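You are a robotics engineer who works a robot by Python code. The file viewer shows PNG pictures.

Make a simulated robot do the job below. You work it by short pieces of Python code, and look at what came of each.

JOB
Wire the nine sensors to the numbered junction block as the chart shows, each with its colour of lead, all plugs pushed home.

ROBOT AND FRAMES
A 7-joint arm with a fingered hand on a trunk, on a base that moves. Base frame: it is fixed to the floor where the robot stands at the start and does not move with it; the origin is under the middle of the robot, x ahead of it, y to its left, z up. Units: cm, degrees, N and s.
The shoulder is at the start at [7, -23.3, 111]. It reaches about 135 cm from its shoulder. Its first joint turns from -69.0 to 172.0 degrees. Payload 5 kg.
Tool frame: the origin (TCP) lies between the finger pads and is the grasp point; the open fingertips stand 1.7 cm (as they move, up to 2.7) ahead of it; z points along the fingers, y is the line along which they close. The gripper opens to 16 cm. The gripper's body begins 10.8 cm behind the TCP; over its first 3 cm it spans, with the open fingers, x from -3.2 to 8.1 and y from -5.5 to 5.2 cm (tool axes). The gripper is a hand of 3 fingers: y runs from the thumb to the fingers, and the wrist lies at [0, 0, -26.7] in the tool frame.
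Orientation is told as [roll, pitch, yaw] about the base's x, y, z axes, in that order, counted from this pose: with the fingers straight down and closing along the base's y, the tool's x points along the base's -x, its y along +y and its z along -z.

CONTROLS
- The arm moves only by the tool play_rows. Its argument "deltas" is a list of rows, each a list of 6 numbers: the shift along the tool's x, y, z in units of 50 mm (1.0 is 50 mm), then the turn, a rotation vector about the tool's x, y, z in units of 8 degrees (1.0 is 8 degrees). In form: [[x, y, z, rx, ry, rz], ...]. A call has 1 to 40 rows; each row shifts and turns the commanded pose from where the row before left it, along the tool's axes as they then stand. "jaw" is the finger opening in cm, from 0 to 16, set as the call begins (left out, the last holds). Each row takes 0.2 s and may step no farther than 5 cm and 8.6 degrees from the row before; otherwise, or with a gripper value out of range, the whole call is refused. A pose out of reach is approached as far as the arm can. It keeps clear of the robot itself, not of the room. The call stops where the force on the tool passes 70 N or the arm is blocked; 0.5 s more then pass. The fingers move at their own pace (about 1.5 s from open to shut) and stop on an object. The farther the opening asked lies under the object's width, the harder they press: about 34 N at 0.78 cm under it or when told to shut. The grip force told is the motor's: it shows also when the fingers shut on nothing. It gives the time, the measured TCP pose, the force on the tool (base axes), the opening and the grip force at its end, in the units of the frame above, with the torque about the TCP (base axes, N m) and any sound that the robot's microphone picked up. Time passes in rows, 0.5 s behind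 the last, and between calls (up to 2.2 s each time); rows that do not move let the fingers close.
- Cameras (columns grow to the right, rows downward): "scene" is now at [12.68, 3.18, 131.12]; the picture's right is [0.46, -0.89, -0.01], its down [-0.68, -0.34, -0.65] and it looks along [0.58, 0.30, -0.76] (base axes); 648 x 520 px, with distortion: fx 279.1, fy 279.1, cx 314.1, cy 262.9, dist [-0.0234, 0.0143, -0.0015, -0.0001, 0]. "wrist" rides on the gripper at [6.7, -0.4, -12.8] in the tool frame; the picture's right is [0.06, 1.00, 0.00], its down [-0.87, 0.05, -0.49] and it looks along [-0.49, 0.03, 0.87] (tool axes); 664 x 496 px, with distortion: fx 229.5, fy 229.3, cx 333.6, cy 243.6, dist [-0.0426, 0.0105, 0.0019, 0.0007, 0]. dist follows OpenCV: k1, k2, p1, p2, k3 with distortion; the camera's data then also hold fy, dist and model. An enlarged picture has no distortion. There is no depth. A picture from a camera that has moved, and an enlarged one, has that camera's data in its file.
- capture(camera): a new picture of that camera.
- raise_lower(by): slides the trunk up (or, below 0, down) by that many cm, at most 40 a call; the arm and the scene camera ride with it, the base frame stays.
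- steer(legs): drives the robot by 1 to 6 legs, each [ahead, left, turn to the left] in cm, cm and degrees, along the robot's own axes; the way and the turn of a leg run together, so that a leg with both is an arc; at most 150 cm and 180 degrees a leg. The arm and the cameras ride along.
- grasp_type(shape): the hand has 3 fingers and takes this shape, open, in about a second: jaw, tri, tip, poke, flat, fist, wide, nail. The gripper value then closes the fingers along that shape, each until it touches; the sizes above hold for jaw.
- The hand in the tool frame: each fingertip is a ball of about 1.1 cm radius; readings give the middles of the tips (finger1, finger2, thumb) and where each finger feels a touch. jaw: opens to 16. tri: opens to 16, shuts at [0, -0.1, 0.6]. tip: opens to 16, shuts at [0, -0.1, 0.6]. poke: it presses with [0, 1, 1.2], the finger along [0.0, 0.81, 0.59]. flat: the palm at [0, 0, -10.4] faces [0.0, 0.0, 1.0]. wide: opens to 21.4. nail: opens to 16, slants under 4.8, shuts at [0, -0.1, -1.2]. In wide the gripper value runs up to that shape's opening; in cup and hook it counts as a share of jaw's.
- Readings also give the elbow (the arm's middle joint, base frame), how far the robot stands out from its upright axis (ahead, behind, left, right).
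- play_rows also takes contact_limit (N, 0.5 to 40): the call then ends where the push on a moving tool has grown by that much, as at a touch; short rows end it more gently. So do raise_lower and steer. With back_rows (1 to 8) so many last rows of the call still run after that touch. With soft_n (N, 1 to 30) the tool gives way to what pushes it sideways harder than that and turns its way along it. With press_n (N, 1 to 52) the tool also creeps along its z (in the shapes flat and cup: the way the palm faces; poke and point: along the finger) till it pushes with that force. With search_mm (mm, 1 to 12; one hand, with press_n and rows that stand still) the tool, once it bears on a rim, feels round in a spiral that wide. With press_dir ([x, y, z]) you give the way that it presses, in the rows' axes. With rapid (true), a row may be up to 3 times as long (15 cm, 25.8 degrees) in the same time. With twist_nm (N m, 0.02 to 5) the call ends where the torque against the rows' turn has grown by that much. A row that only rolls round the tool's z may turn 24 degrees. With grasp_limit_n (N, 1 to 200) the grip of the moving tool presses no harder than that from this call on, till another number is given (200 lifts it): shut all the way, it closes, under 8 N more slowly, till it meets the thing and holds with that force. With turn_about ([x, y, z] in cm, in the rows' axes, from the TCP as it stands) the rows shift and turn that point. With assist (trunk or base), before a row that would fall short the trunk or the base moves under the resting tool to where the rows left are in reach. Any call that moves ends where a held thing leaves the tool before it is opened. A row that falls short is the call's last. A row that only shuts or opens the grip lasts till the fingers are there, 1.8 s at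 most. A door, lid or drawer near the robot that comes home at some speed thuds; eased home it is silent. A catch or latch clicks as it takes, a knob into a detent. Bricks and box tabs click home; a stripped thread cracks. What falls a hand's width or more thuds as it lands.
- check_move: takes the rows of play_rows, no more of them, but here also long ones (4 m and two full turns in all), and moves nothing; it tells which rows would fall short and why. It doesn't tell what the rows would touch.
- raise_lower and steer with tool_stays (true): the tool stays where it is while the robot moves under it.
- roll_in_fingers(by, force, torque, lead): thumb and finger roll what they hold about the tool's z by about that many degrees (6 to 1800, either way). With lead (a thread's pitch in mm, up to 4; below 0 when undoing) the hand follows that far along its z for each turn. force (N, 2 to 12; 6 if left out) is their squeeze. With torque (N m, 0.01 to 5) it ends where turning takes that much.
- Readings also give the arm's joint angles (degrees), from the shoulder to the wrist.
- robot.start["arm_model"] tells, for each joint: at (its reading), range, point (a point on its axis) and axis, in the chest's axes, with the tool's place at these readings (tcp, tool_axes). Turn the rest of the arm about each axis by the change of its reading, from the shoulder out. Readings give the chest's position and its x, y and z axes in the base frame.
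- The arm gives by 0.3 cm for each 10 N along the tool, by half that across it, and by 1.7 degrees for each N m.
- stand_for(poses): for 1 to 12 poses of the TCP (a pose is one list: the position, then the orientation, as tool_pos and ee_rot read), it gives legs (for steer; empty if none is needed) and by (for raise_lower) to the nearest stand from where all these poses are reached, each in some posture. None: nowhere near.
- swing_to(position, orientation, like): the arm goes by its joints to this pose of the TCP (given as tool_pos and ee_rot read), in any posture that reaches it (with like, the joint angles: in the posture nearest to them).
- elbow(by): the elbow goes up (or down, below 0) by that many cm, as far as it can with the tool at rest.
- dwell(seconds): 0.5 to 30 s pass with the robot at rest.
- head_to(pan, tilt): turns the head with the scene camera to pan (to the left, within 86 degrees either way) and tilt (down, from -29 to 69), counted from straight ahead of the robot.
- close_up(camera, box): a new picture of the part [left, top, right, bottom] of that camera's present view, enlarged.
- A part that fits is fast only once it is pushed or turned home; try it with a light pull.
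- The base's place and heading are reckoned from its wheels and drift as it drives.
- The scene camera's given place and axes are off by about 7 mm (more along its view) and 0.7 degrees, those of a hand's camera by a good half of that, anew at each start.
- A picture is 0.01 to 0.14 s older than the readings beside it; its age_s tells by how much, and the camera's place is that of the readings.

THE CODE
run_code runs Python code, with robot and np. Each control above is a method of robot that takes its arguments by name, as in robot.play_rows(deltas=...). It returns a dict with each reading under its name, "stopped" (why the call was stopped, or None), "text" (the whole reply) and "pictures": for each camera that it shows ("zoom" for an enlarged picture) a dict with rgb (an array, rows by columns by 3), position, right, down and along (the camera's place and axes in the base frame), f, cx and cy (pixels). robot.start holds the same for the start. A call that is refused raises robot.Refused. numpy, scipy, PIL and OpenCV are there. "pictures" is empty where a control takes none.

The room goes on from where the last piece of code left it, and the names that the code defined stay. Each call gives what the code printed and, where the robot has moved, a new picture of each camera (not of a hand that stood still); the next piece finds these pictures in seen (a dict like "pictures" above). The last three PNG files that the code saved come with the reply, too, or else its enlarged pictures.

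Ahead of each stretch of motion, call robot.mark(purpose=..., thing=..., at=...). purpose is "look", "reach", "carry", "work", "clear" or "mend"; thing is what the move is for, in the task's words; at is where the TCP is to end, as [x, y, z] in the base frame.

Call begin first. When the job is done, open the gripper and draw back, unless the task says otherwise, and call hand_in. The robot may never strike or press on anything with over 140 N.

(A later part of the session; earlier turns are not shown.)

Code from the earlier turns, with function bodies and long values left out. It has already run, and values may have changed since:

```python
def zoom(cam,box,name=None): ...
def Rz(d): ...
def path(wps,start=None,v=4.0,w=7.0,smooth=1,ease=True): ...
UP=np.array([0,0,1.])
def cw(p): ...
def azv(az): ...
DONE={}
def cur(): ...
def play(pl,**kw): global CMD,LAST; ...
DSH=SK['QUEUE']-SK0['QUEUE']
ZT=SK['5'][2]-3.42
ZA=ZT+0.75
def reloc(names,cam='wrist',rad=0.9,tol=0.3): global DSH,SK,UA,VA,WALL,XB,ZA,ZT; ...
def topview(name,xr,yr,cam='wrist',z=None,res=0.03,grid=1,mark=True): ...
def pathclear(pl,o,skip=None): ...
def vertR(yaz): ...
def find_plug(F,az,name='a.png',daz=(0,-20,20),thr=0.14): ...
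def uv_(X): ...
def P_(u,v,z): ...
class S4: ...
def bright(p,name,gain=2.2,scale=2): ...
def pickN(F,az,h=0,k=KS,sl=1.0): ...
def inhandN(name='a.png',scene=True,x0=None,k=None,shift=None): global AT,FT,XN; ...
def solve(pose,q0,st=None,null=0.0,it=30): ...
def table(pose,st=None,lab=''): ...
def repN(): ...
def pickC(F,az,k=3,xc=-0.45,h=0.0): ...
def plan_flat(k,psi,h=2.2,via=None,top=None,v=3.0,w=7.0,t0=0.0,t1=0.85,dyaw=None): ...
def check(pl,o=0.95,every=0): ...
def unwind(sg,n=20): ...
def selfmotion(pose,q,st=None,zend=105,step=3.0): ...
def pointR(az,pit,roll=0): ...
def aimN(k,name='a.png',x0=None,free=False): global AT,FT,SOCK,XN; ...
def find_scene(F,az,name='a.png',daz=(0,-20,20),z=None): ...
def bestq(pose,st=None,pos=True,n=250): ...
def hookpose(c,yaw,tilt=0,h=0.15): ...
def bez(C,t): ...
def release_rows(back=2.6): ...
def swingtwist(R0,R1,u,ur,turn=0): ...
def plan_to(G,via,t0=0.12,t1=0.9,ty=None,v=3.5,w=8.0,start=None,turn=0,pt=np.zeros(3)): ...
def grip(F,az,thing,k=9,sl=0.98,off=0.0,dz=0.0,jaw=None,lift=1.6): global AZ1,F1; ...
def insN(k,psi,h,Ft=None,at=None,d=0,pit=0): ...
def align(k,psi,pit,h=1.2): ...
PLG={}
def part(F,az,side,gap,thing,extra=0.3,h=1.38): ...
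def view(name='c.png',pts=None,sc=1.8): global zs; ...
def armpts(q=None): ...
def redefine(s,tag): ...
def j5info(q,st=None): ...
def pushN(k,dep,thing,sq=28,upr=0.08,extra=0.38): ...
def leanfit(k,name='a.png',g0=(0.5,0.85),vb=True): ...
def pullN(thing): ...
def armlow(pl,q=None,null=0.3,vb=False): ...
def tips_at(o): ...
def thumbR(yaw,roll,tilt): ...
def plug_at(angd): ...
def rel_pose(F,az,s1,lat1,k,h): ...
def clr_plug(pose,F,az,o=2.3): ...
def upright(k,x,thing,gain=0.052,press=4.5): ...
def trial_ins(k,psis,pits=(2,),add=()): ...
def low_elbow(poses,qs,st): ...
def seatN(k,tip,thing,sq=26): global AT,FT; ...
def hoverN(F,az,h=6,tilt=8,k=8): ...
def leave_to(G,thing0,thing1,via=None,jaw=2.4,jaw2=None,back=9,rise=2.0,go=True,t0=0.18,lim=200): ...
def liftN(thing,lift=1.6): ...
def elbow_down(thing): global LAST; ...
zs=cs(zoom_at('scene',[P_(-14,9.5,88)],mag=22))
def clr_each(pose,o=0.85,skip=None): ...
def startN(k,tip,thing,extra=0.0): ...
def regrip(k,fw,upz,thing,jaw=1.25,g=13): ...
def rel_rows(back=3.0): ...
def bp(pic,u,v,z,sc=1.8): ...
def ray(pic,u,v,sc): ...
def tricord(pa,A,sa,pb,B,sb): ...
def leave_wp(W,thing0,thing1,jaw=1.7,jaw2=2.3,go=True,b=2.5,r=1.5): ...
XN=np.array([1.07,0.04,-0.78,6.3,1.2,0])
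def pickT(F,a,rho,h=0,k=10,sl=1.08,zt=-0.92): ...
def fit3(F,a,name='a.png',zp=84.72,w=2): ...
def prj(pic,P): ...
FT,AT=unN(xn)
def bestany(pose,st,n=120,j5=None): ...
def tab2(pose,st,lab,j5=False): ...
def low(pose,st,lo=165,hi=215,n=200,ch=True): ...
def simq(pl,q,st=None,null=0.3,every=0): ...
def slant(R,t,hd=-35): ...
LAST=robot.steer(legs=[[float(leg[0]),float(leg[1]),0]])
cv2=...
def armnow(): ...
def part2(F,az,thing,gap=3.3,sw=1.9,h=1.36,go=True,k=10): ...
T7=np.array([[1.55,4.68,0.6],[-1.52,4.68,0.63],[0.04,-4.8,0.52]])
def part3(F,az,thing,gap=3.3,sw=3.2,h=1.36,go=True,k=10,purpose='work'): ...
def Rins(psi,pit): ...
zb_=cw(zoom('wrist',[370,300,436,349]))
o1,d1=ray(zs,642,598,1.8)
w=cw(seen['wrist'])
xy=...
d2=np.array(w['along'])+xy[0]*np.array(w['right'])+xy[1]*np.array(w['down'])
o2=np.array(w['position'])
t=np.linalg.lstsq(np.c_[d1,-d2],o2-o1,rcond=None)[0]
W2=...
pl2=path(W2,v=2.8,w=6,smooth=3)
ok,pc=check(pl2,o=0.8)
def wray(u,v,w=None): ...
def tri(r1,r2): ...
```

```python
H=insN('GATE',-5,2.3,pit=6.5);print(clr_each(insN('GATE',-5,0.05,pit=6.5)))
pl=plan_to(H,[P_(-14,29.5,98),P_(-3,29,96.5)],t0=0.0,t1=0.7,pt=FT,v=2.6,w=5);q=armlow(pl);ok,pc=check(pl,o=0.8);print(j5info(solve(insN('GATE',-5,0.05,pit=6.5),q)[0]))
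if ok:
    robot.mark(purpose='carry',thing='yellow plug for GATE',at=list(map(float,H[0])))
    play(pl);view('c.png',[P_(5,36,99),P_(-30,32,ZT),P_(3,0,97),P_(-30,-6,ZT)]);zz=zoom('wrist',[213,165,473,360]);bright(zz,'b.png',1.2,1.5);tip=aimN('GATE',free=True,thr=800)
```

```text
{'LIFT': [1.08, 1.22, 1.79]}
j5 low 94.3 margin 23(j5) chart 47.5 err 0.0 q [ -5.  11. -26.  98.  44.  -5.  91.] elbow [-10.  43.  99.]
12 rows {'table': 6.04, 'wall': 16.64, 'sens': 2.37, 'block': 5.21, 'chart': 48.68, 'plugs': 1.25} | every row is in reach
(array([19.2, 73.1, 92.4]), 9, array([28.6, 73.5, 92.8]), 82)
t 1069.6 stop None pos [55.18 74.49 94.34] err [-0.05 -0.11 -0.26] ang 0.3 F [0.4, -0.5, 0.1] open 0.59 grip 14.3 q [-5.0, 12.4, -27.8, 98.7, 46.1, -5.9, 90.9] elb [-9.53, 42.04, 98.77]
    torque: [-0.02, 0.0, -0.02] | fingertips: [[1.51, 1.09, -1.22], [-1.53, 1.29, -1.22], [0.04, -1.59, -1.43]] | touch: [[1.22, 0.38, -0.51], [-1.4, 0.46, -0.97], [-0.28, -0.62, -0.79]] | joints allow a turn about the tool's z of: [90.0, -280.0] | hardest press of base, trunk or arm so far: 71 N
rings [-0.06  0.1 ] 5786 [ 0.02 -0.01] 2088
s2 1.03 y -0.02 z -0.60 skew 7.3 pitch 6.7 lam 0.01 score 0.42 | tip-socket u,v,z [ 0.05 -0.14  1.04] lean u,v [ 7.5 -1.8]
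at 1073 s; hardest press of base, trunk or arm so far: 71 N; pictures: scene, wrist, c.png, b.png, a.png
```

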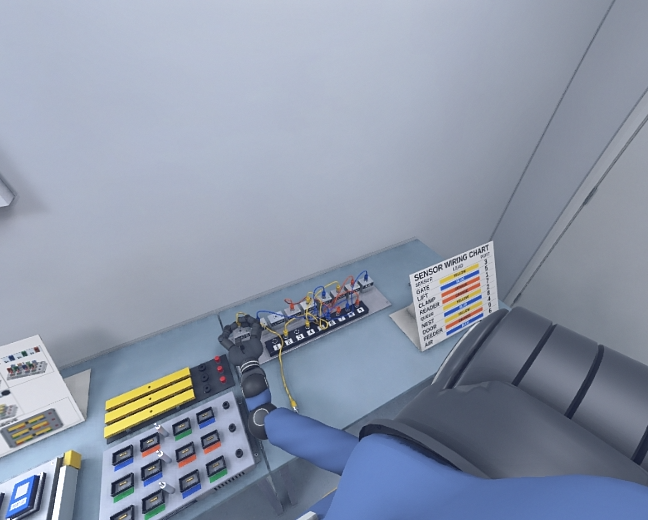

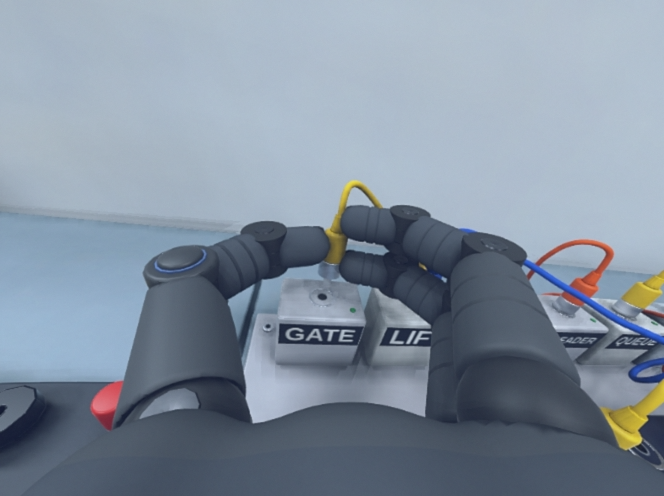

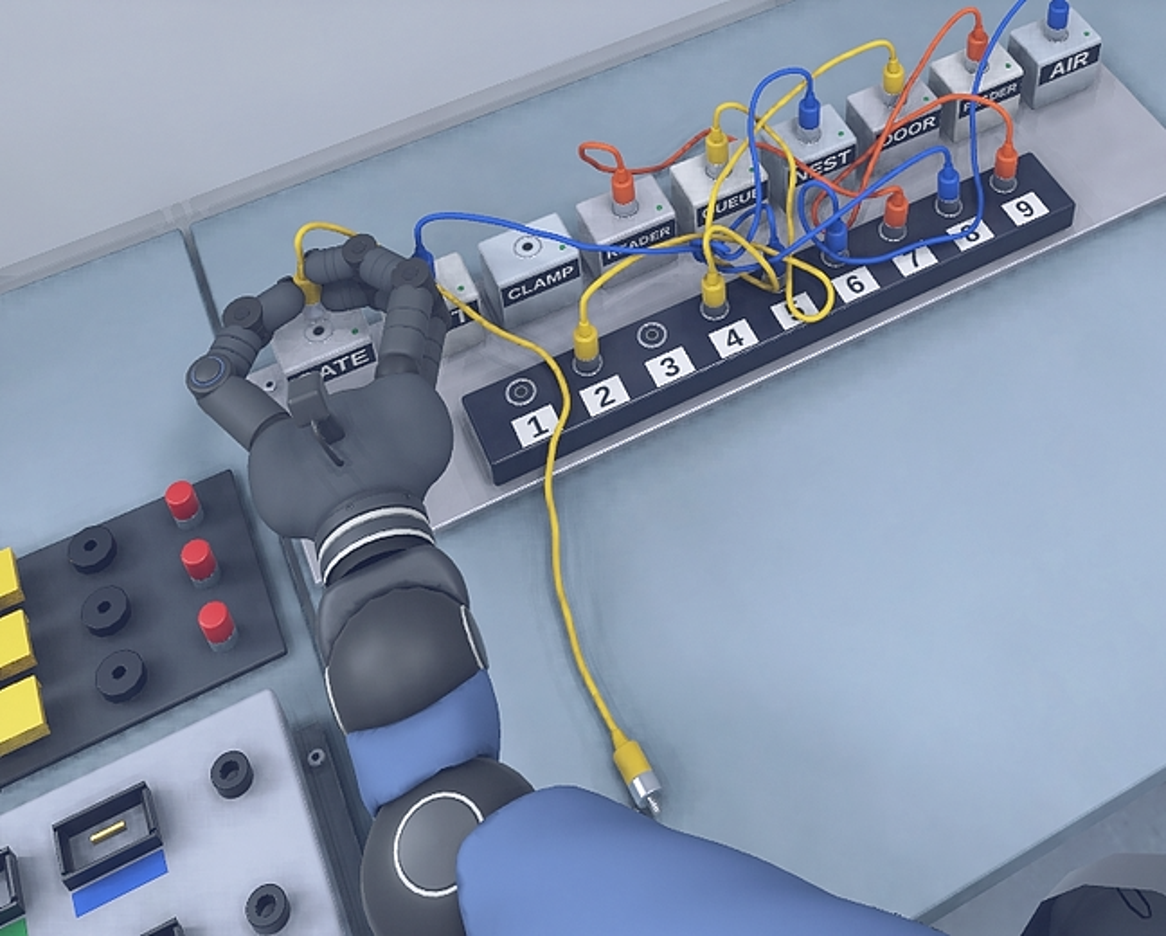

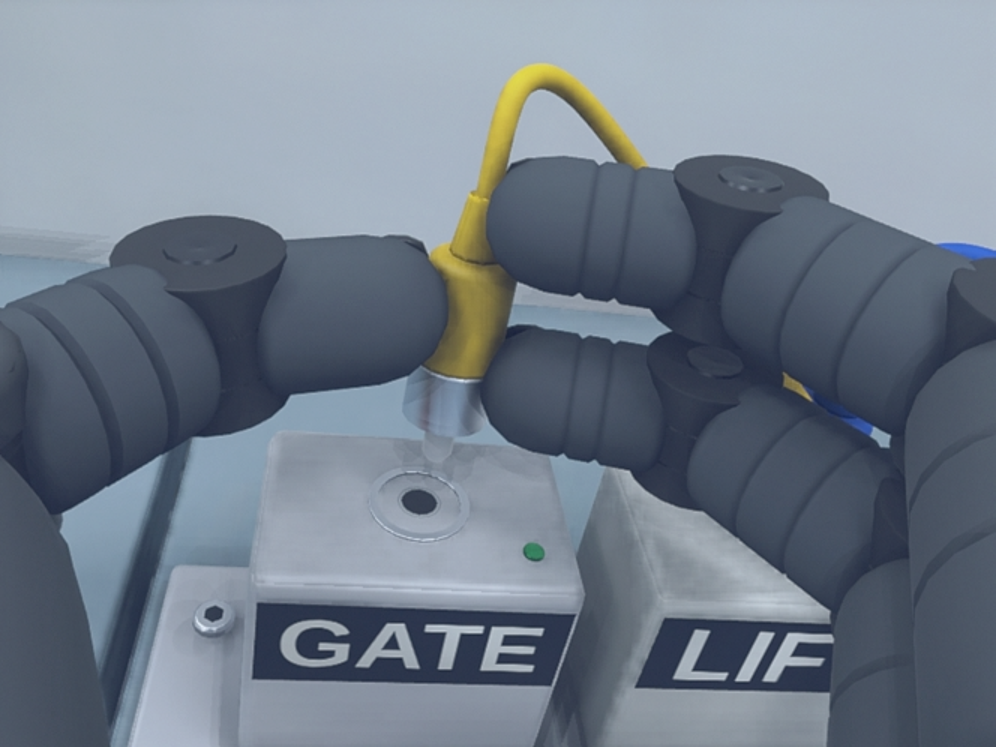

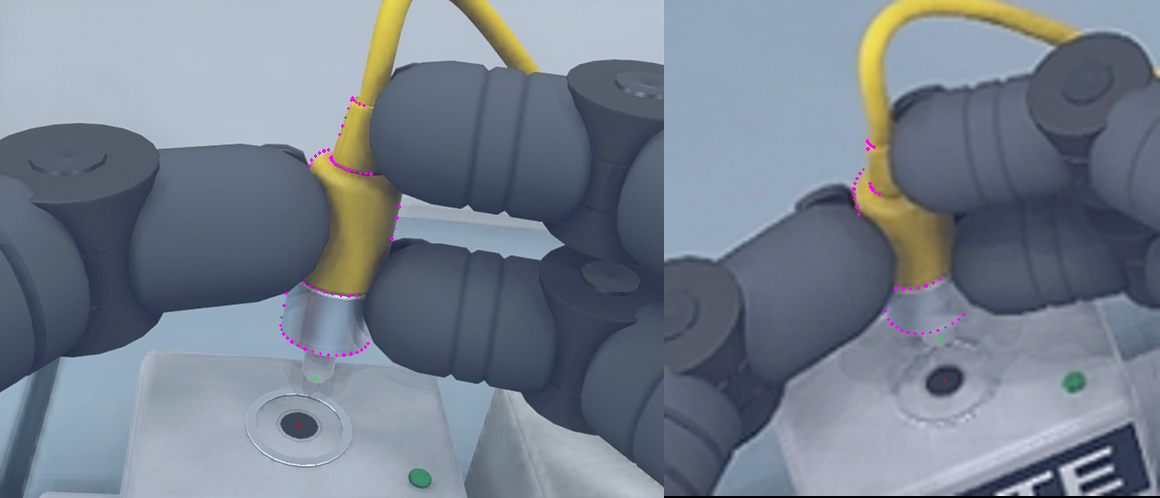

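```python
COL='y';thing='yellow plug into GATE';r=seatN('GATE',tip,thing,sq=24);print(r,DONE)
```

```text
started: depth 0.25 [0.38, -0.17, 3.83] None [[1.24, 0.32, -0.49], [-1.56, 0.5, -1.07], [-0.3, -0.71, -0.69]] ['hardest press of base, trunk or arm so far: 71 N']
ring [-0.02  0.01 -0.01] 2600 in hand [ 0.99 -0.02 -0.49  5.84  7.64  0.  ]
lean 8.6 0.1 gap 0.67
moved [-0.44 -0.1   0.04] [1.7, 1.2, 3.7] 0.52 ['hardest press of base, trunk or arm so far: 71 N'] [[1.2, 0.31, -0.48], [-1.29, 0.49, -0.64], [-0.41, -0.84, -0.6]]
score 0.352 lean away 3.6 left 0.9 gap 0.63 dl 0.01
score 0.352 lean away 3.7 left 0.9 gap 0.63 dl 0.01
score 0.351 lean away 4.3 left 0.9 gap 0.61 dl 0.01
ring [ 0.05 -0.1  -0.01] 2647 in hand [ 1.06 -0.03 -0.24  4.99  2.76  0.  ]
pushed: depth 1.02 [1.29, 1.61, 11.73] None ['heard: snap', 'hardest press of base, trunk or arm so far: 71 N'] [[1.05, 0.35, -0.45], [-1.29, 0.64, -0.54], [-0.41, -0.92, -0.53]]
pull [2.73, 2.23, -6.53] rose -0.10 None ['hardest press of base, trunk or arm so far: 71 N']
True {'READER': 'o', '7': 'o', 'QUEUE': 'y', '2': 'y', '6': 'b', 'FEEDER': 'o', 'AIR': 'b', 'LIFT': 'b', '5': 'b', 'DOOR': 'y', 'NEST': 'b', '8': 'b', '4': 'y', '9': 'o', 'GATE': 'y'}
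at 1084 s; hardest press of base, trunk or arm so far: 71 N; pictures: scene, wrist, a.png, b.png
```

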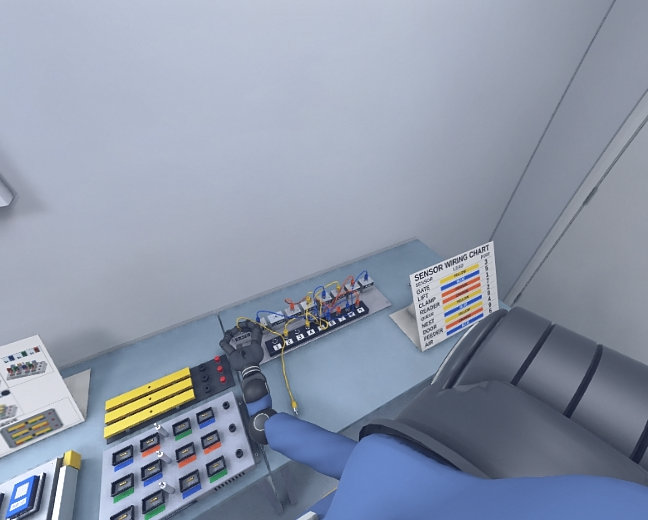

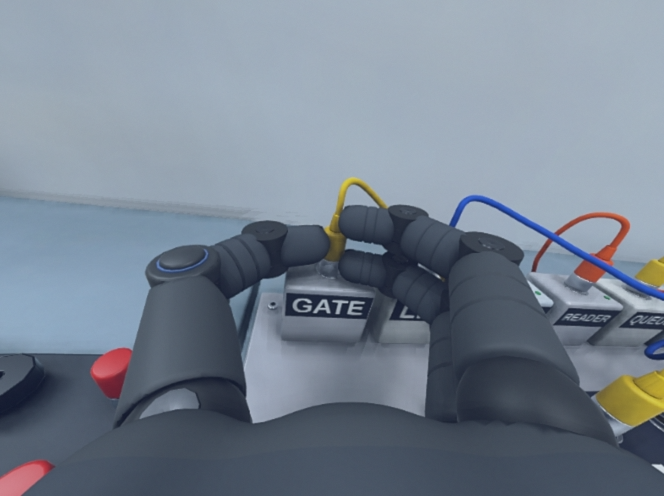

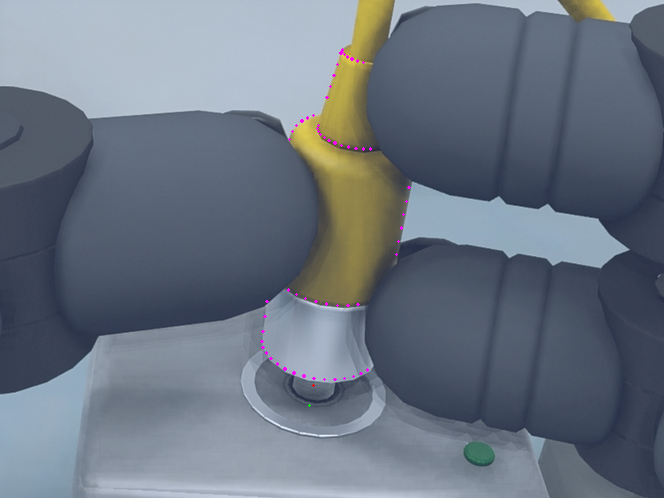

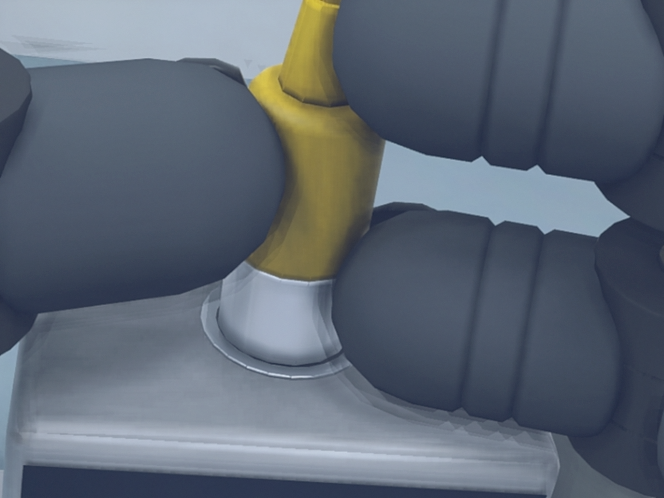

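```python
Fo1=PLG['oR1'][0]+DSH*[1,1,0];azo=87;a=azv(azo);l=np.cross(UP,a);Ro=vertR(azo+100)
pL=Fo1+l*1.72-a*1.1-Ro@T7[1];pL[2]=ZT+1.98;print(pL)
RELUP=False;rl,zb=rel_rows();pU=(rl[-1][0]-zb*3+UP*6,rl[-1][1]);bnow=np.array(LAST['robot x, y, heading'][:2])
qa=simq(rl+path([pU],start=rl[-1],v=2.5)[1:],LAST['joint angles'])
def route(dB_):
    st=(pU[0]+np.r_[dB_,0],pU[1])
    W=[(P_(-9,12,107),Rins(-28,20)),(P_(-6,-12,110),Rins(-48,35)),(np.array([57,9,110.]),slant(Rz(12)@Ro,38)),(np.array([59.5,-1,101.]),slant(Ro,14)),(pL+UP*4.5,Ro)]
    return path(W,start=st,v=3.8,w=7.5,smooth=2)
for dB_ in ((0,0),(-5,5),(-3,8),(0,10),(-7,4),(-6,8),(2,13),(-3,11)):
    st=(bnow[0]+dB_[0],bnow[1]+dB_[1],19.9,43.5);pl=route(dB_);print(dB_,len(pl),pathclear(pl,7.2)['chart'],end=' ')
    q=simq(pl,qa,st);print('      ',end='');simq(path([(pL,Ro),(pL-l*3.3,Ro),(pL-l*0.1-UP*0.0,Ro),(pL-l*0.1-UP*2.2,Ro)],start=pl[-1],v=1),q,st)
```

```text
[59.21 -3.6  85.98]
margin 35(j2) chart 47.2 err 0.0 q [-11.  13. -29. 109.  49.  -8.  85.] sw 168
(0, 0) 27 2.93 margin 5(j5) chart 12.6 err 0.0 q [ 70.  36. 110.  44.  73.  -5.  20.] sw 272
      margin 11(j5) chart 15.3 err 0.0 q [ 65.  39. 119.  36.  68.  -1.  24.] sw 276
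(-5, 5) 28 2.94 margin 0(j5) chart 12.6 err 0.7 q [ 56.  47.  58.   7.  62. -56.  70.] sw 31
      margin 11(j4) chart 7.4 err 0.0 q [ 39.  41.  47.  24.  26. -77. 109.] sw 186
(-3, 8) 29 2.93 margin 10(j5) chart 11.8 err 0.0 q [ 40.  43.  46.  28.  46. -82.  88.] sw 186
      margin 12(j4) chart 7.4 err 0.0 q [ 37.  43.  48.  24.  21. -77. 111.] sw 185
(0, 10) 29 2.94 margin 15(j4) chart 11.0 err 0.0 q [ 36.  43.  48.  33.  46. -85.  87.] sw 183
      margin 16(j4) chart 8.1 err 0.0 q [ 36.  43.  52.  25.  31. -77.  99.] sw 187
(-7, 4) 28 2.94 margin 0(j5) chart 12.6 err 0.3 q [ 54.  45.  50.  11.  55. -65.  80.] sw 201
      margin 6(j4) chart 6.4 err 0.1 q [ 38.  42.  43.  23.  10. -78. 126.] sw 182
(-6, 8) 29 2.93 margin 14(j4) chart 12.6 err 0.0 q [ 47.  46.  44.  16.  38. -75.  96.] sw 189
      margin 0(j4) chart 7.2 err 13.4 q [ 40.  48.  41.  13.  -0. -73. 134.] sw 179
(2, 13) 30 2.94 margin 14(j4) chart 11.1 err 0.0 q [ 34.  44.  50.  33.  41. -85.  90.] sw 183
      margin 14(j4) chart 8.2 err 0.0 q [ 34.  45.  53.  24.  25. -77. 104.] sw 185
(-3, 11) 30 2.94 margin 17(j5) chart 12.6 err 0.0 q [ 43.  47.  47.  20.  38. -77.  94.] sw 188
      margin 0(j4) chart 8.5 err 12.6 q [ 41.  51.  42.   9.  -0. -70. 131.] sw 172
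at 1086 s; hardest press of base, trunk or arm so far: 71 N; pictures: none, as the robot has not moved
```

```python
def route(dB_):
    st=(pU[0]+np.r_[dB_,0],pU[1])
    W=[(P_(-9,16,107),Rins(-28,20)),(P_(-4,-10,112),Rins(-48,35)),(np.array([60,10,113.]),slant(Rz(12)@Ro,40)),(np.array([60.5,-1,103.]),slant(Ro,18)),(pL+UP*4.5,Ro)]
    return path(W,start=st,v=4.0,w=7.5,smooth=2)
for dB_ in ((-1,9),(-1,10),(0,10),(0,11),(1,11)):
    st=(bnow[0]+dB_[0],bnow[1]+dB_[1],19.9,43.5);pl=route(dB_);print(dB_,len(pl),pathclear(pl,7.2))
    for nl in (0.3,0.05):
        q=simq(pl,qa,st,null=nl);print('      ',end='');simq(path([(pL,Ro),(pL-l*3.8,Ro),(pL-l*0.6-UP*0.0,Ro),(pL-l*0.6-UP*2.2,Ro)],start=pl[-1],v=1),q,st,null=nl)
```

```text
(-1, 9) 29 {'table': 6.33, 'wall': 13.02, 'sens': 8.79, 'block': 12.53, 'chart': 5.98, 'plugs': 8.23}
margin 0(j4) chart 14.5 err 0.1 q [ 57.  53.  67.   2.  64. -47.  64.] sw 39
      margin 9(j4) chart 8.1 err 0.0 q [ 36.  43.  50.  24.  27. -77. 104.] sw 186
margin 1(j5) chart 13.7 err 0.0 q [ 43.  44.  49.  25.  56. -77.  76.] sw 191
      margin 8(j4) chart 10.0 err 0.0 q [ 41.  45.  51.  18.  35. -72.  96.] sw 191
(-1, 10) 29 {'table': 6.33, 'wall': 13.02, 'sens': 8.99, 'block': 12.96, 'chart': 5.97, 'plugs': 8.44}
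margin 0(j5) chart 14.5 err 0.1 q [ 53.  50.  59.   8.  60. -59.  69.] sw 30
      margin 11(j4) chart 7.6 err 0.0 q [ 35.  44.  50.  23.  18. -77. 113.] sw 184
margin 6(j5) chart 13.8 err 0.0 q [ 43.  45.  49.  24.  53. -77.  79.] sw 190
      margin 7(j4) chart 9.2 err 0.0 q [ 39.  45.  50.  19.  27. -74. 104.] sw 187
(0, 10) 29 {'table': 6.33, 'wall': 13.02, 'sens': 8.55, 'block': 12.9, 'chart': 5.97, 'plugs': 7.76}
margin 0(j4) chart 14.5 err 0.1 q [ 56.  53.  69.   2.  64. -47.  63.] sw 40
      margin 9(j4) chart 8.2 err 0.0 q [ 36.  44.  51.  24.  28. -77. 103.] sw 186
margin 4(j5) chart 13.4 err 0.0 q [ 41.  44.  50.  27.  55. -79.  76.] sw 189
      margin 9(j4) chart 10.1 err 0.0 q [ 40.  45.  53.  18.  36. -72.  94.] sw 191
(0, 11) 29 {'table': 6.33, 'wall': 13.02, 'sens': 8.86, 'block': 13.19, 'chart': 5.96, 'plugs': 8.05}
margin 0(j5) chart 12.8 err 1.1 q [ 40.  44.  49.  27.  50. -80.  82.] sw 187
      margin 11(j4) chart 7.8 err 0.0 q [ 35.  45.  51.  23.  19. -77. 111.] sw 184
margin 7(j5) chart 13.5 err 0.0 q [ 41.  45.  50.  25.  52. -78.  79.] sw 189
      margin 8(j4) chart 9.5 err 0.0 q [ 38.  46.  51.  18.  28. -74. 102.] sw 188
(1, 11) 29 {'table': 6.33, 'wall': 13.02, 'sens': 8.45, 'block': 13.16, 'chart': 5.96, 'plugs': 7.43}
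margin 0(j5) chart 14.5 err 1.2 q [ 56.  54.  70.   2.  64. -46.  62.] sw 40
      margin 8(j4) chart 8.4 err 0.0 q [ 35.  44.  52.  24.  29. -77. 101.] sw 187
margin 6(j5) chart 13.1 err 0.0 q [ 39.  44.  50.  28.  54. -80.  77.] sw 188
      margin 9(j4) chart 10.3 err 0.0 q [ 39.  45.  54.  19.  36. -72.  93.] sw 191
at 1086 s; hardest press of base, trunk or arm so far: 71 N; pictures: none, as the robot has not moved
```

```python
import io,contextlib
def route(dB_,hd,s1,s2,z1=112,z2=102):
    st=(pU[0]+np.r_[dB_,0],pU[1])
    W=[(P_(-9,16,107),Rins(-26,20)),(P_(-4,-10,111),Rins(-42,33)),(np.array([60,10,z1]),slant(Rz(12)@Ro,s1,hd)),(np.array([60.5,-1,z2]),slant(Ro,s2,hd)),(pL+UP*4.5,Ro)]
    return path(W,start=st,v=4.0,w=7.5,smooth=2)
dB_=(0,10.5);st=(bnow[0]+dB_[0],bnow[1]+dB_[1],19.9,43.5)
for hd in (-45,-35,-25,-15):
  for s1,s2 in ((40,18),(33,12),(45,25)):
    pl=route(dB_,hd,s1,s2);print(hd,s1,s2,pathclear(pl,7.2)['chart'],end=' ')
    q=simq(pl,qa,st);print('               ',end='');q=simq(pl,qa,st,null=0.05)
```

```text
-45 40 18 6.19 margin 15(j4) chart 11.0 err 0.0 q [ 36.  43.  48.  33.  44. -85.  89.] sw 183
               margin 15(j4) chart 11.3 err 0.0 q [ 36.  43.  48.  32.  45. -84.  87.] sw 184
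-45 33 12 6.41 margin 1(j5) chart 11.1 err 0.0 q [ 35.  43.  48.  33.  42. -86.  90.] sw 183
               margin 4(j5) chart 12.6 err 0.0 q [ 38.  44.  48.  29.  49. -82.  83.] sw 186
-45 45 25 5.97 margin 15(j4) chart 10.5 err 0.0 q [ 35.  43.  48.  33.  43. -85.  90.] sw 183
               margin 15(j4) chart 10.2 err 0.0 q [ 34.  43.  48.  34.  40. -86.  92.] sw 182
-35 40 18 5.91 margin 15(j4) chart 10.5 err 0.0 q [ 34.  43.  48.  34.  41. -86.  92.] sw 182
               margin 15(j4) chart 10.2 err 0.0 q [ 33.  42.  48.  35.  37. -87.  95.] sw 181
-35 33 12 6.21 margin 15(j4) chart 11.1 err 0.0 q [ 35.  43.  48.  33.  42. -86.  90.] sw 183
               margin 15(j4) chart 11.7 err 0.0 q [ 36.  43.  48.  32.  45. -84.  87.] sw 184
-35 45 25 5.74 margin 15(j4) chart 9.5 err 0.0 q [ 33.  42.  48.  36.  35. -88.  97.] sw 181
               margin 15(j4) chart 9.1 err 0.0 q [ 31.  42.  49.  38.  30. -89. 102.] sw 180
-25 40 18 5.74 margin 15(j4) chart 9.9 err 0.0 q [ 33.  42.  48.  36.  35. -88.  98.] sw 181
               margin 15(j4) chart 9.5 err 0.0 q [ 31.  42.  49.  38.  30. -89. 102.] sw 180
-25 33 12 6.06 margin 15(j4) chart 10.9 err 0.0 q [ 35.  43.  48.  34.  41. -86.  92.] sw 182
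               margin 15(j4) chart 10.8 err 0.0 q [ 34.  43.  48.  34.  40. -86.  92.] sw 182
-25 45 25 5.51 margin 15(j4) chart 8.9 err 0.0 q [ 31.  42.  49.  39.  27. -89. 105.] sw 180
               margin 15(j4) chart 8.6 err 0.0 q [ 30.  42.  50.  40.  22. -90. 110.] sw 180
-15 40 18 5.65 margin 15(j4) chart 9.5 err 0.0 q [ 31.  42.  49.  38.  30. -89. 102.] sw 180
               margin 15(j4) chart 9.2 err 0.0 q [ 30.  42.  49.  39.  25. -89. 107.] sw 180
-15 33 12 5.94 margin 15(j4) chart 10.6 err 0.0 q [ 34.  42.  48.  35.  39. -87.  94.] sw 182
               margin 15(j4) chart 10.3 err 0.0 q [ 33.  42.  48.  36.  36. -87.  96.] sw 181
-15 45 25 5.38 margin 15(j4) chart 8.7 err 0.0 q [ 30.  42.  50.  40.  21. -90. 111.] sw 180
               margin 15(j4) chart 8.5 err 0.0 q [ 29.  41.  50.  41.  16. -90. 115.] sw 179
at 1086 s; hardest press of base, trunk or arm so far: 71 N; pictures: none, as the robot has not moved
```

```python
pl=rl+path([pU],start=rl[-1],v=2.5)[1:];ok,pc=check(pl,o=2.2)
robot.mark(purpose='clear',thing='yellow plug in GATE',at=list(map(float,pU[0])))
play(rl,jaw=2.2,grasp_limit_n=200,contact_limit=12)
if not LAST['stopped']:
    play(path([pU],start=rl[-1],v=2.5),jaw=7.2)
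    robot.mark(purpose='reach',thing='orange lead behind the chart',at=list(map(float,pU[0])))
    leg=Rz(-19.9)@np.array([0,10.5,0]);LAST=robot.steer(legs=[[float(leg[0]),float(leg[1]),0]],tool_stays=True);print(LAST['text'])
    view('c.png',[P_(5,36,99),P_(-36,32,ZT),P_(3,-30,97),P_(-36,-20,ZT)])
```

```text
8 rows {'table': 3.54, 'wall': 17.12, 'sens': -0.06, 'block': 2.69, 'chart': 51.22, 'plugs': 0.65} | every row is in reach
t 1090.8 stop None pos [51.47 74.48 93.58] err [-0.13 -0.02  0.27] ang 0.4 F [-0.5, 0.8, 0.2] open 2.11 grip 0.0 q [-8.2, 11.5, -28.2, 100.6, 46.9, -3.9, 89.6] elb [-12.49, 41.72, 99.36]
    torque: [0.01, -0.04, -0.02] | fingertips: [[1.49, 2.15, -1.05], [-1.48, 2.14, -1.17], [0.0, -2.27, -1.33]] | joints allow a turn about the tool's z of: [90.0, -270.0] | hardest press of base, trunk or arm so far: 71 N
t 1092.0 stop None pos [48.64 74.55 99.63] err [0.04 0.16 0.32] ang 0.2 F [-0.7, -0.9, 0.4] open 7.22 grip 0.1 q [-10.4, 12.3, -29.4, 109.8, 49.0, -8.1, 83.8] elb [-14.33, 40.23, 99.39]
    torque: [0.03, -0.01, -0.01] | fingertips: [[1.61, 4.59, 0.53], [-1.48, 4.72, 0.71], [0.01, -4.88, 0.49]] | joints allow a turn about the tool's z of: [90.0, -260.0] | hardest press of base, trunk or arm so far: 71 N
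time: 1094.7
tool_pos: [48.36, 74.62, 99.66]
ee_rot: [80.5, 83.9, -97.4]
ft_force: [-0.4, -0.9, 1.2]
torque: [0.03, 0.0, -0.04]
opening: 7.22
grip_force: 0.0
shape: nail
fingertips: [[1.61, 4.59, 0.53], [-1.48, 4.72, 0.71], [0.01, -4.88, 0.49]]
joint angles: [-15.8, 20.8, -24.4, 113.6, 46.6, -9.4, 91.5]
elbow: [-15.97, 41.41, 102.72]
trunk travel left (down, up): [-93.4, 0.6]
robot x, y, heading: [-25.84, 82.33, 19.8]
stands out: [71.2, 28.0, 28.0, 51.1]
chest position: [-25.89, 81.88, 154.37]
chest axes: [[0.9417, 0.3365, -0.0012], [-0.3365, 0.9417, 0.003], [0.0022, -0.0025, 1.0]]
head pan, tilt: [-40.6, 41.1]
hardest press of base, trunk or arm so far: 71 N
at 1095 s; hardest press of base, trunk or arm so far: 71 N; pictures: scene, wrist, c.png
```

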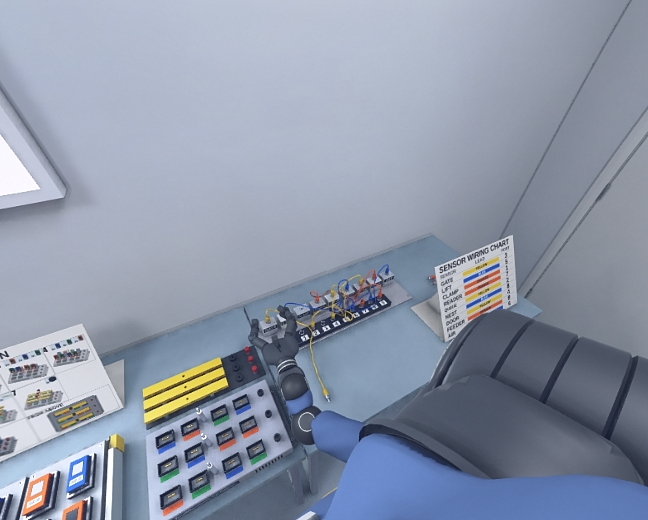

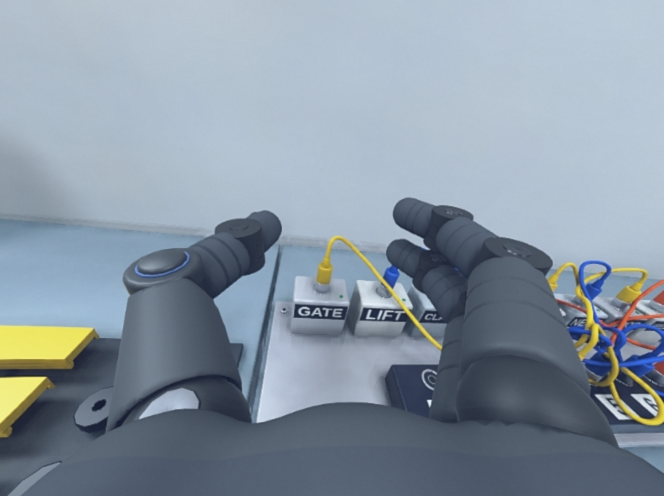

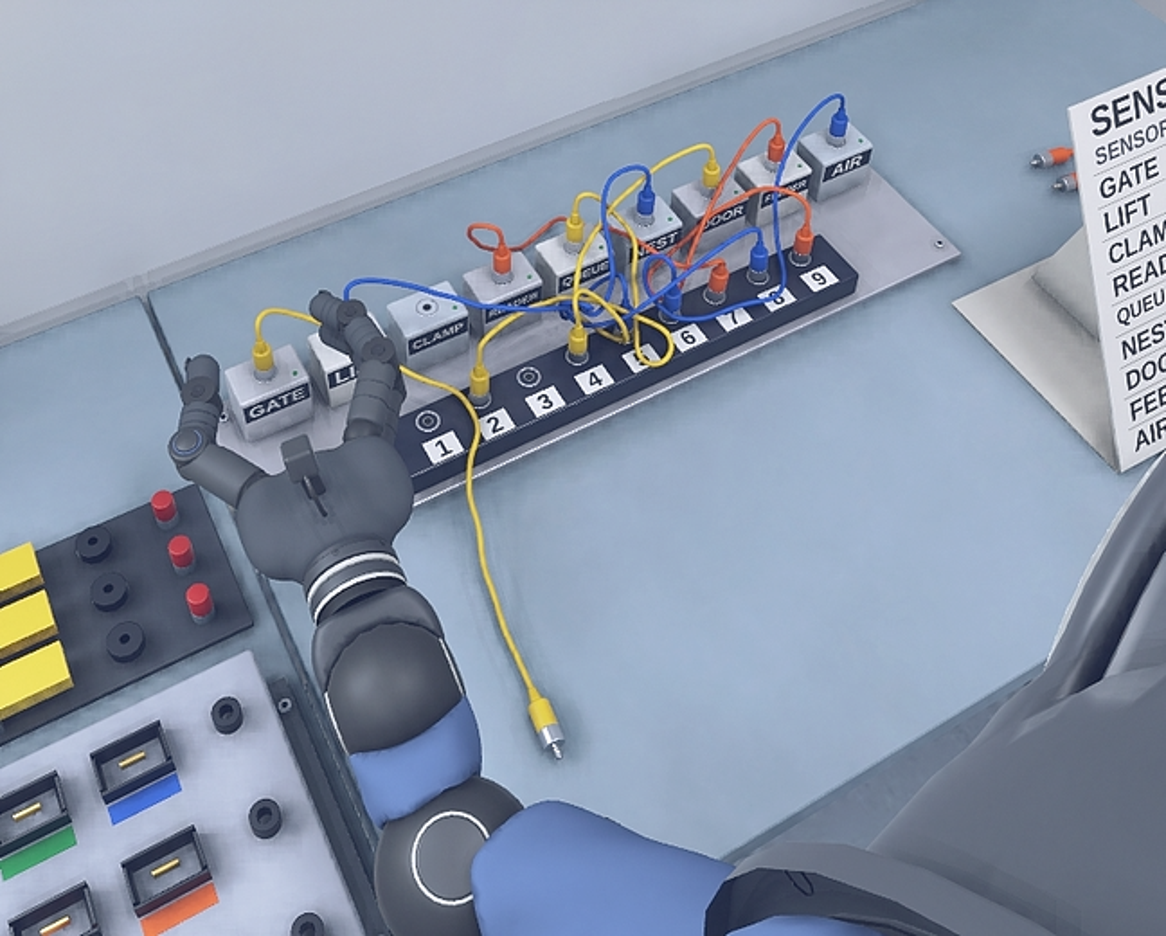

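```python
EP=8;reloc(['CLAMP','1','3'],cam='scene',rad=1.0,tol=0.35)
COL='o';Fo1,azo_,pz=find_scene(Fo1,86,daz=(0,));print(Fo1,azo_)
COL='y';Fyb,azyb,pz=find_scene(bp(zs,553,742,ZA),172,name='b.png',daz=(0,));PLG['yR2']=(Fyb,azyb)
a=azv(azo);l=np.cross(UP,a);pL=Fo1+l*1.72-a*1.1-Ro@T7[1];pL[2]=ZT+1.98
pU=cur();pl=route((0,0),-42,41,19);q=simq(pl,LAST['joint angles'],every=3);simq(pl,LAST['joint angles'],null=0.05);ok,pc=check(pl,o=7.2)
simq(path([(pL,Ro),(pL-l*3.8,Ro),(pL-l*0.6-UP*0.0,Ro),(pL-l*0.6-UP*2.2,Ro)],start=pl[-1],v=1),q)
```

```text
scene [('CLAMP', [-0.01, -0.06], 5107), ('1', [-0.02, -0.06], 8177), ('3', [-0.02, -0.06], 6755)] kept 3
shift [-0.04 -0.03  0.  ] board [57.52 46.77 90.01  7.   49.27 45.76 87.4   4.5   7.07] wrist [-0.24  0.01 -0.28 -0.29  0.28  0.4 ]
plug [55.93 -1.41 84.75] az 89.1 score 0.22 uv [ -7.8 -47.7]
[55.93 -1.41 84.75] 89.06407001335634
plug [21.88 63.33 84.75] az -179.8 score 0.28 uv [-33.6  20.8]
   0 [ 48.  75. 100.] [-16.  21. -24. 113.  46. -10.  92.] sw 151 elb [-16.  41. 103.] [52.8, 52.0, 59.6, 58.6] e0.0
   3 [ 47.  66. 104.] [-17.  16. -17. 124.  55. -27.  80.] sw 160 elb [-18.  45. 101.] [56.4, 55.5, 58.2, 52.4] e0.0
   6 [ 49.  55. 108.] [-13.  11.  -5. 129.  61. -43.  68.] sw 163 elb [-16.  50. 100.] [56.8, 55.4, 51.9, 43.3] e0.0
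   9 [ 52.  44. 110.] [ -7.  13.   8. 126.  60. -56.  65.] sw 160 elb [-11.  49. 100.] [52.6, 49.0, 42.8, 33.3] e0.0
   12 [ 56.  33. 111.] [ -0.  15.  20. 120.  60. -67.  66.] sw 161 elb [ -3.  48. 101.] [47.7, 39.5, 34.1, 24.2] e0.0
   15 [ 58.  21. 112.] [  8.  18.  33. 110.  55. -76.  74.] sw 168 elb [  4.  48. 103.] [43.5, 29.8, 26.4, 17.0] e0.0
   18 [ 60.  10. 111.] [ 17.  24.  42.  95.  55. -84.  80.] sw 173 elb [ 13.  45. 107.] [37.5, 21.6, 22.5, 16.0] e0.0
   21 [ 60.   1. 103.] [ 23.  32.  46.  72.  53. -90.  85.] sw 176 elb [ 19.  39. 113.] [31.9, 14.2, 19.2, 14.7] e0.0
   24 [59. -3. 93.] [ 32.  40.  47.  43.  46. -88.  88.] sw 181 elb [ 24.  35. 121.] [28.2, 11.0, 17.3, 14.7] e0.0
   25 [59. -3. 90.] [ 37.  43.  47.  32.  42. -85.  90.] sw 183 elb [ 26.  33. 125.] [27.7, 11.5, 16.8, 15.1] e0.0
margin 15(j4) chart 11.0 err 0.0 q [ 37.  43.  47.  32.  42. -85.  90.] sw 183
margin 16(j4) chart 10.8 err 0.0 q [ 36.  43.  47.  33.  40. -85.  92.] sw 183
25 rows {'table': 6.33, 'wall': 12.94, 'sens': 9.08, 'block': 10.35, 'chart': 6.07, 'plugs': 7.9} | every row is in reach
margin 11(j4) chart 7.7 err 0.0 q [ 35.  45.  50.  23.  19. -77. 111.] sw 184
at 1095 s; hardest press of base, trunk or arm so far: 71 N; pictures: scene, wrist, a.png, b.png
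```

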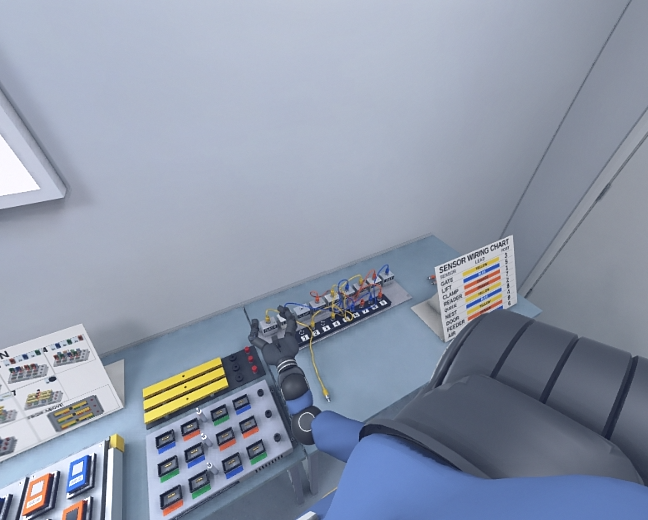

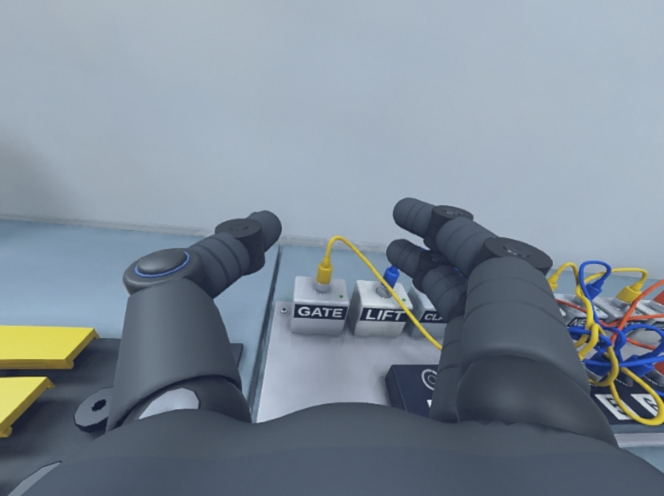

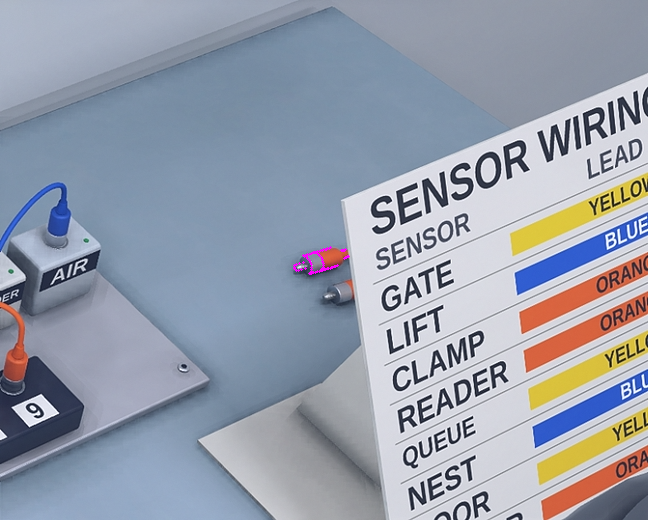

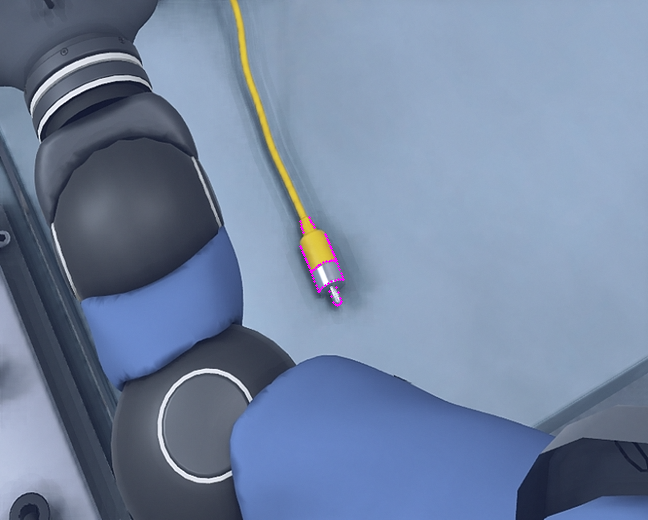

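```python
robot.mark(purpose='reach',thing='orange plug for CLAMP',at=list(map(float,pl[-1][0])))
play(pl);COL='o';print(armnow())
topview('b.png',(44,70),(-18,8));F,az=find_plug(Fo1,88);PLG['oR1']=(F,az);part3(F,az,'orange plug for CLAMP',sw=3.8,go=False)
```

```text
t 1101.0 stop None pos [58.96 -3.57 90.4 ] err [-0.02 -0.22 -0.09] ang 0.2 F [-0.3, 0.4, -0.8] open 7.22 grip 0.1 q [33.8, 42.0, 46.9, 37.3, 44.0, -88.1, 89.2] elb [24.79, 33.32, 122.87]
    torque: [0.01, 0.01, -0.01] | fingertips: [[1.61, 4.59, 0.53], [-1.48, 4.72, 0.71], [0.01, -4.88, 0.49]] | joints allow a turn about the tool's z of: [110.0, -360.0] | hardest press of base, trunk or arm so far: 71 N
([27.2, 10.6, 16.8, 14.9], 21.8)
plug [56.02 -1.55 84.75] az 88.5 score 0.26 u -7.4
margin 14(j4) chart 8.3 err 0.0 q [ 36.  45.  49.  23.  22. -77. 107.] sw 185
[59.13 -3.42 85.98] [-1.    0.03  0.  ]
every row is in reach
at 1101 s; hardest press of base, trunk or arm so far: 71 N; pictures: scene, wrist, b.png, a.png
```

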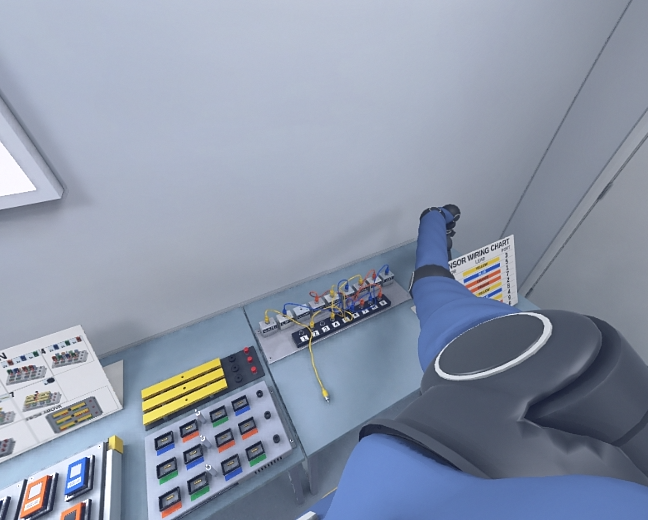

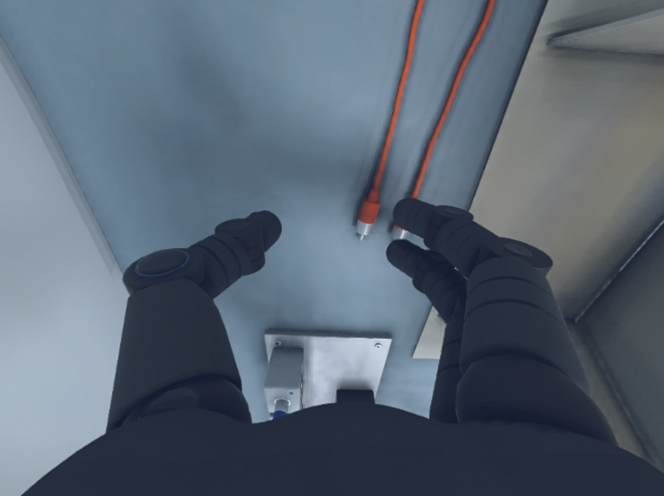

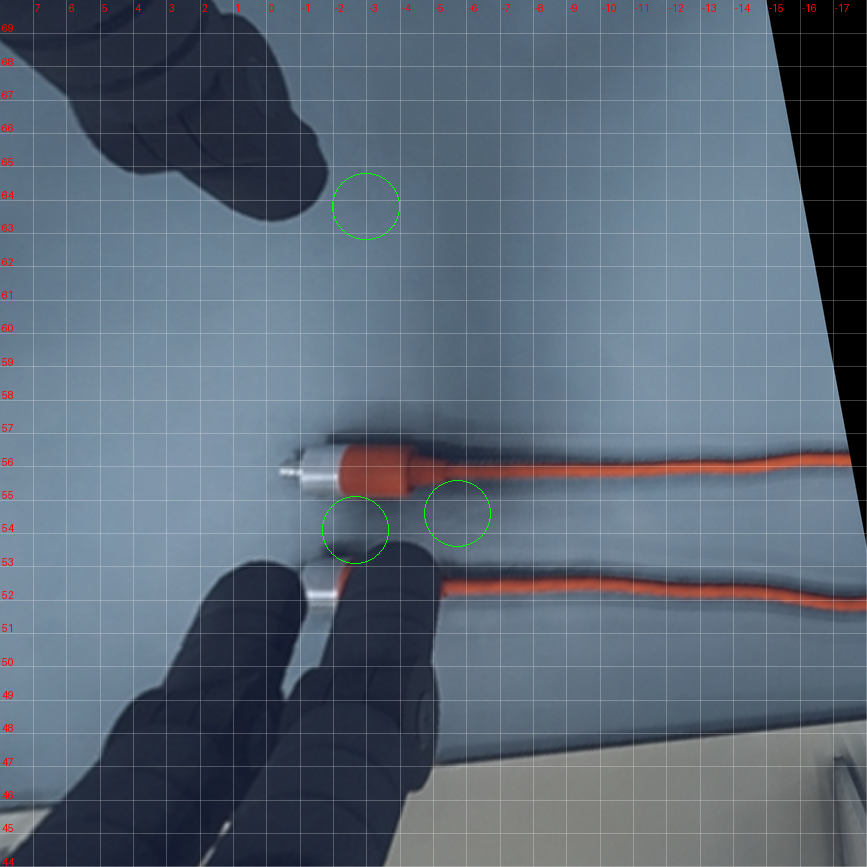

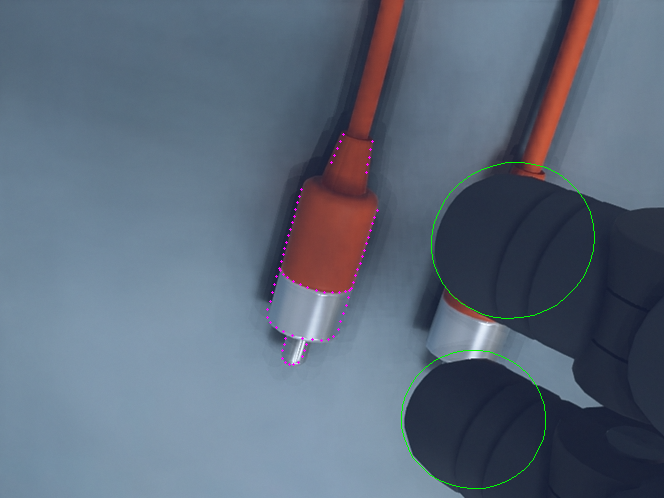

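```python
l=np.cross(UP,azv(az));r=part3(F+l*0.05,az,'orange plug for CLAMP',sw=3.9);print(r,armnow())
F,az=find_plug(F-l*3.7,az,thr=0.08);g=pickN(F,az,h=2.1,k=10,sl=1.15)
simq(path([g,(g[0]-UP*2.3,g[1])],v=0.8),LAST['joint angles']);simq(path([g,(g[0]-UP*2.3,g[1])],v=0.8),LAST['joint angles'],null=0)
```

```text
margin 14(j4) chart 8.3 err 0.0 q [ 36.  45.  49.  23.  22. -77. 108.] sw 185
[59.08 -3.42 85.98] [-1.    0.03  0.  ]
every row is in reach
t 1105.1 stop None pos [63.52 -3.61 85.92] err [ 0.55 -0.09 -0.06] ang 0.4 F [-0.8, 0.0, 1.5] open 7.22 grip 0.2 q [43.3, 47.7, 44.7, 15.3, 22.6, -74.5, 107.9] elb [27.61, 30.84, 130.2]
    torque: [0.04, 0.08, 0.0] | fingertips: [[1.61, 4.59, 0.53], [-1.48, 4.72, 0.71], [0.01, -4.88, 0.49]] | touch: [-, [-1.31, 4.84, 1.87], -] | joints allow a turn about the tool's z of: [60.0, -320.0] | hardest press of base, trunk or arm so far: 71 N
t 1105.1 None h [1.41 1.24 1.4 ] p [63.52 -3.61 85.92] F [-0.8, 0.0, 1.5] op 7.22 0.2 tips [[1.61, 4.59, 0.53], [-1.48, 4.72, 0.71], [0.01, -4.88, 0.49]] touch [None, [-1.31, 4.84, 1.87], None]
True ([28.2, 12.8, 17.3, 19.4], 17.2)
plug [60.59 -1.43 84.75] az 85.3 score 0.24 u -2.9
margin 9(j4) chart 8.0 err 0.0 q [ 36.  45.  49.  22.  17. -77. 115.] sw 184
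margin 6(j4) chart 11.5 err 0.0 q [ 44.  49.  50.  10.  30. -68. 101.] sw 190
at 1106 s; hardest press of base, trunk or arm so far: 71 N; pictures: scene, wrist, a.png
```

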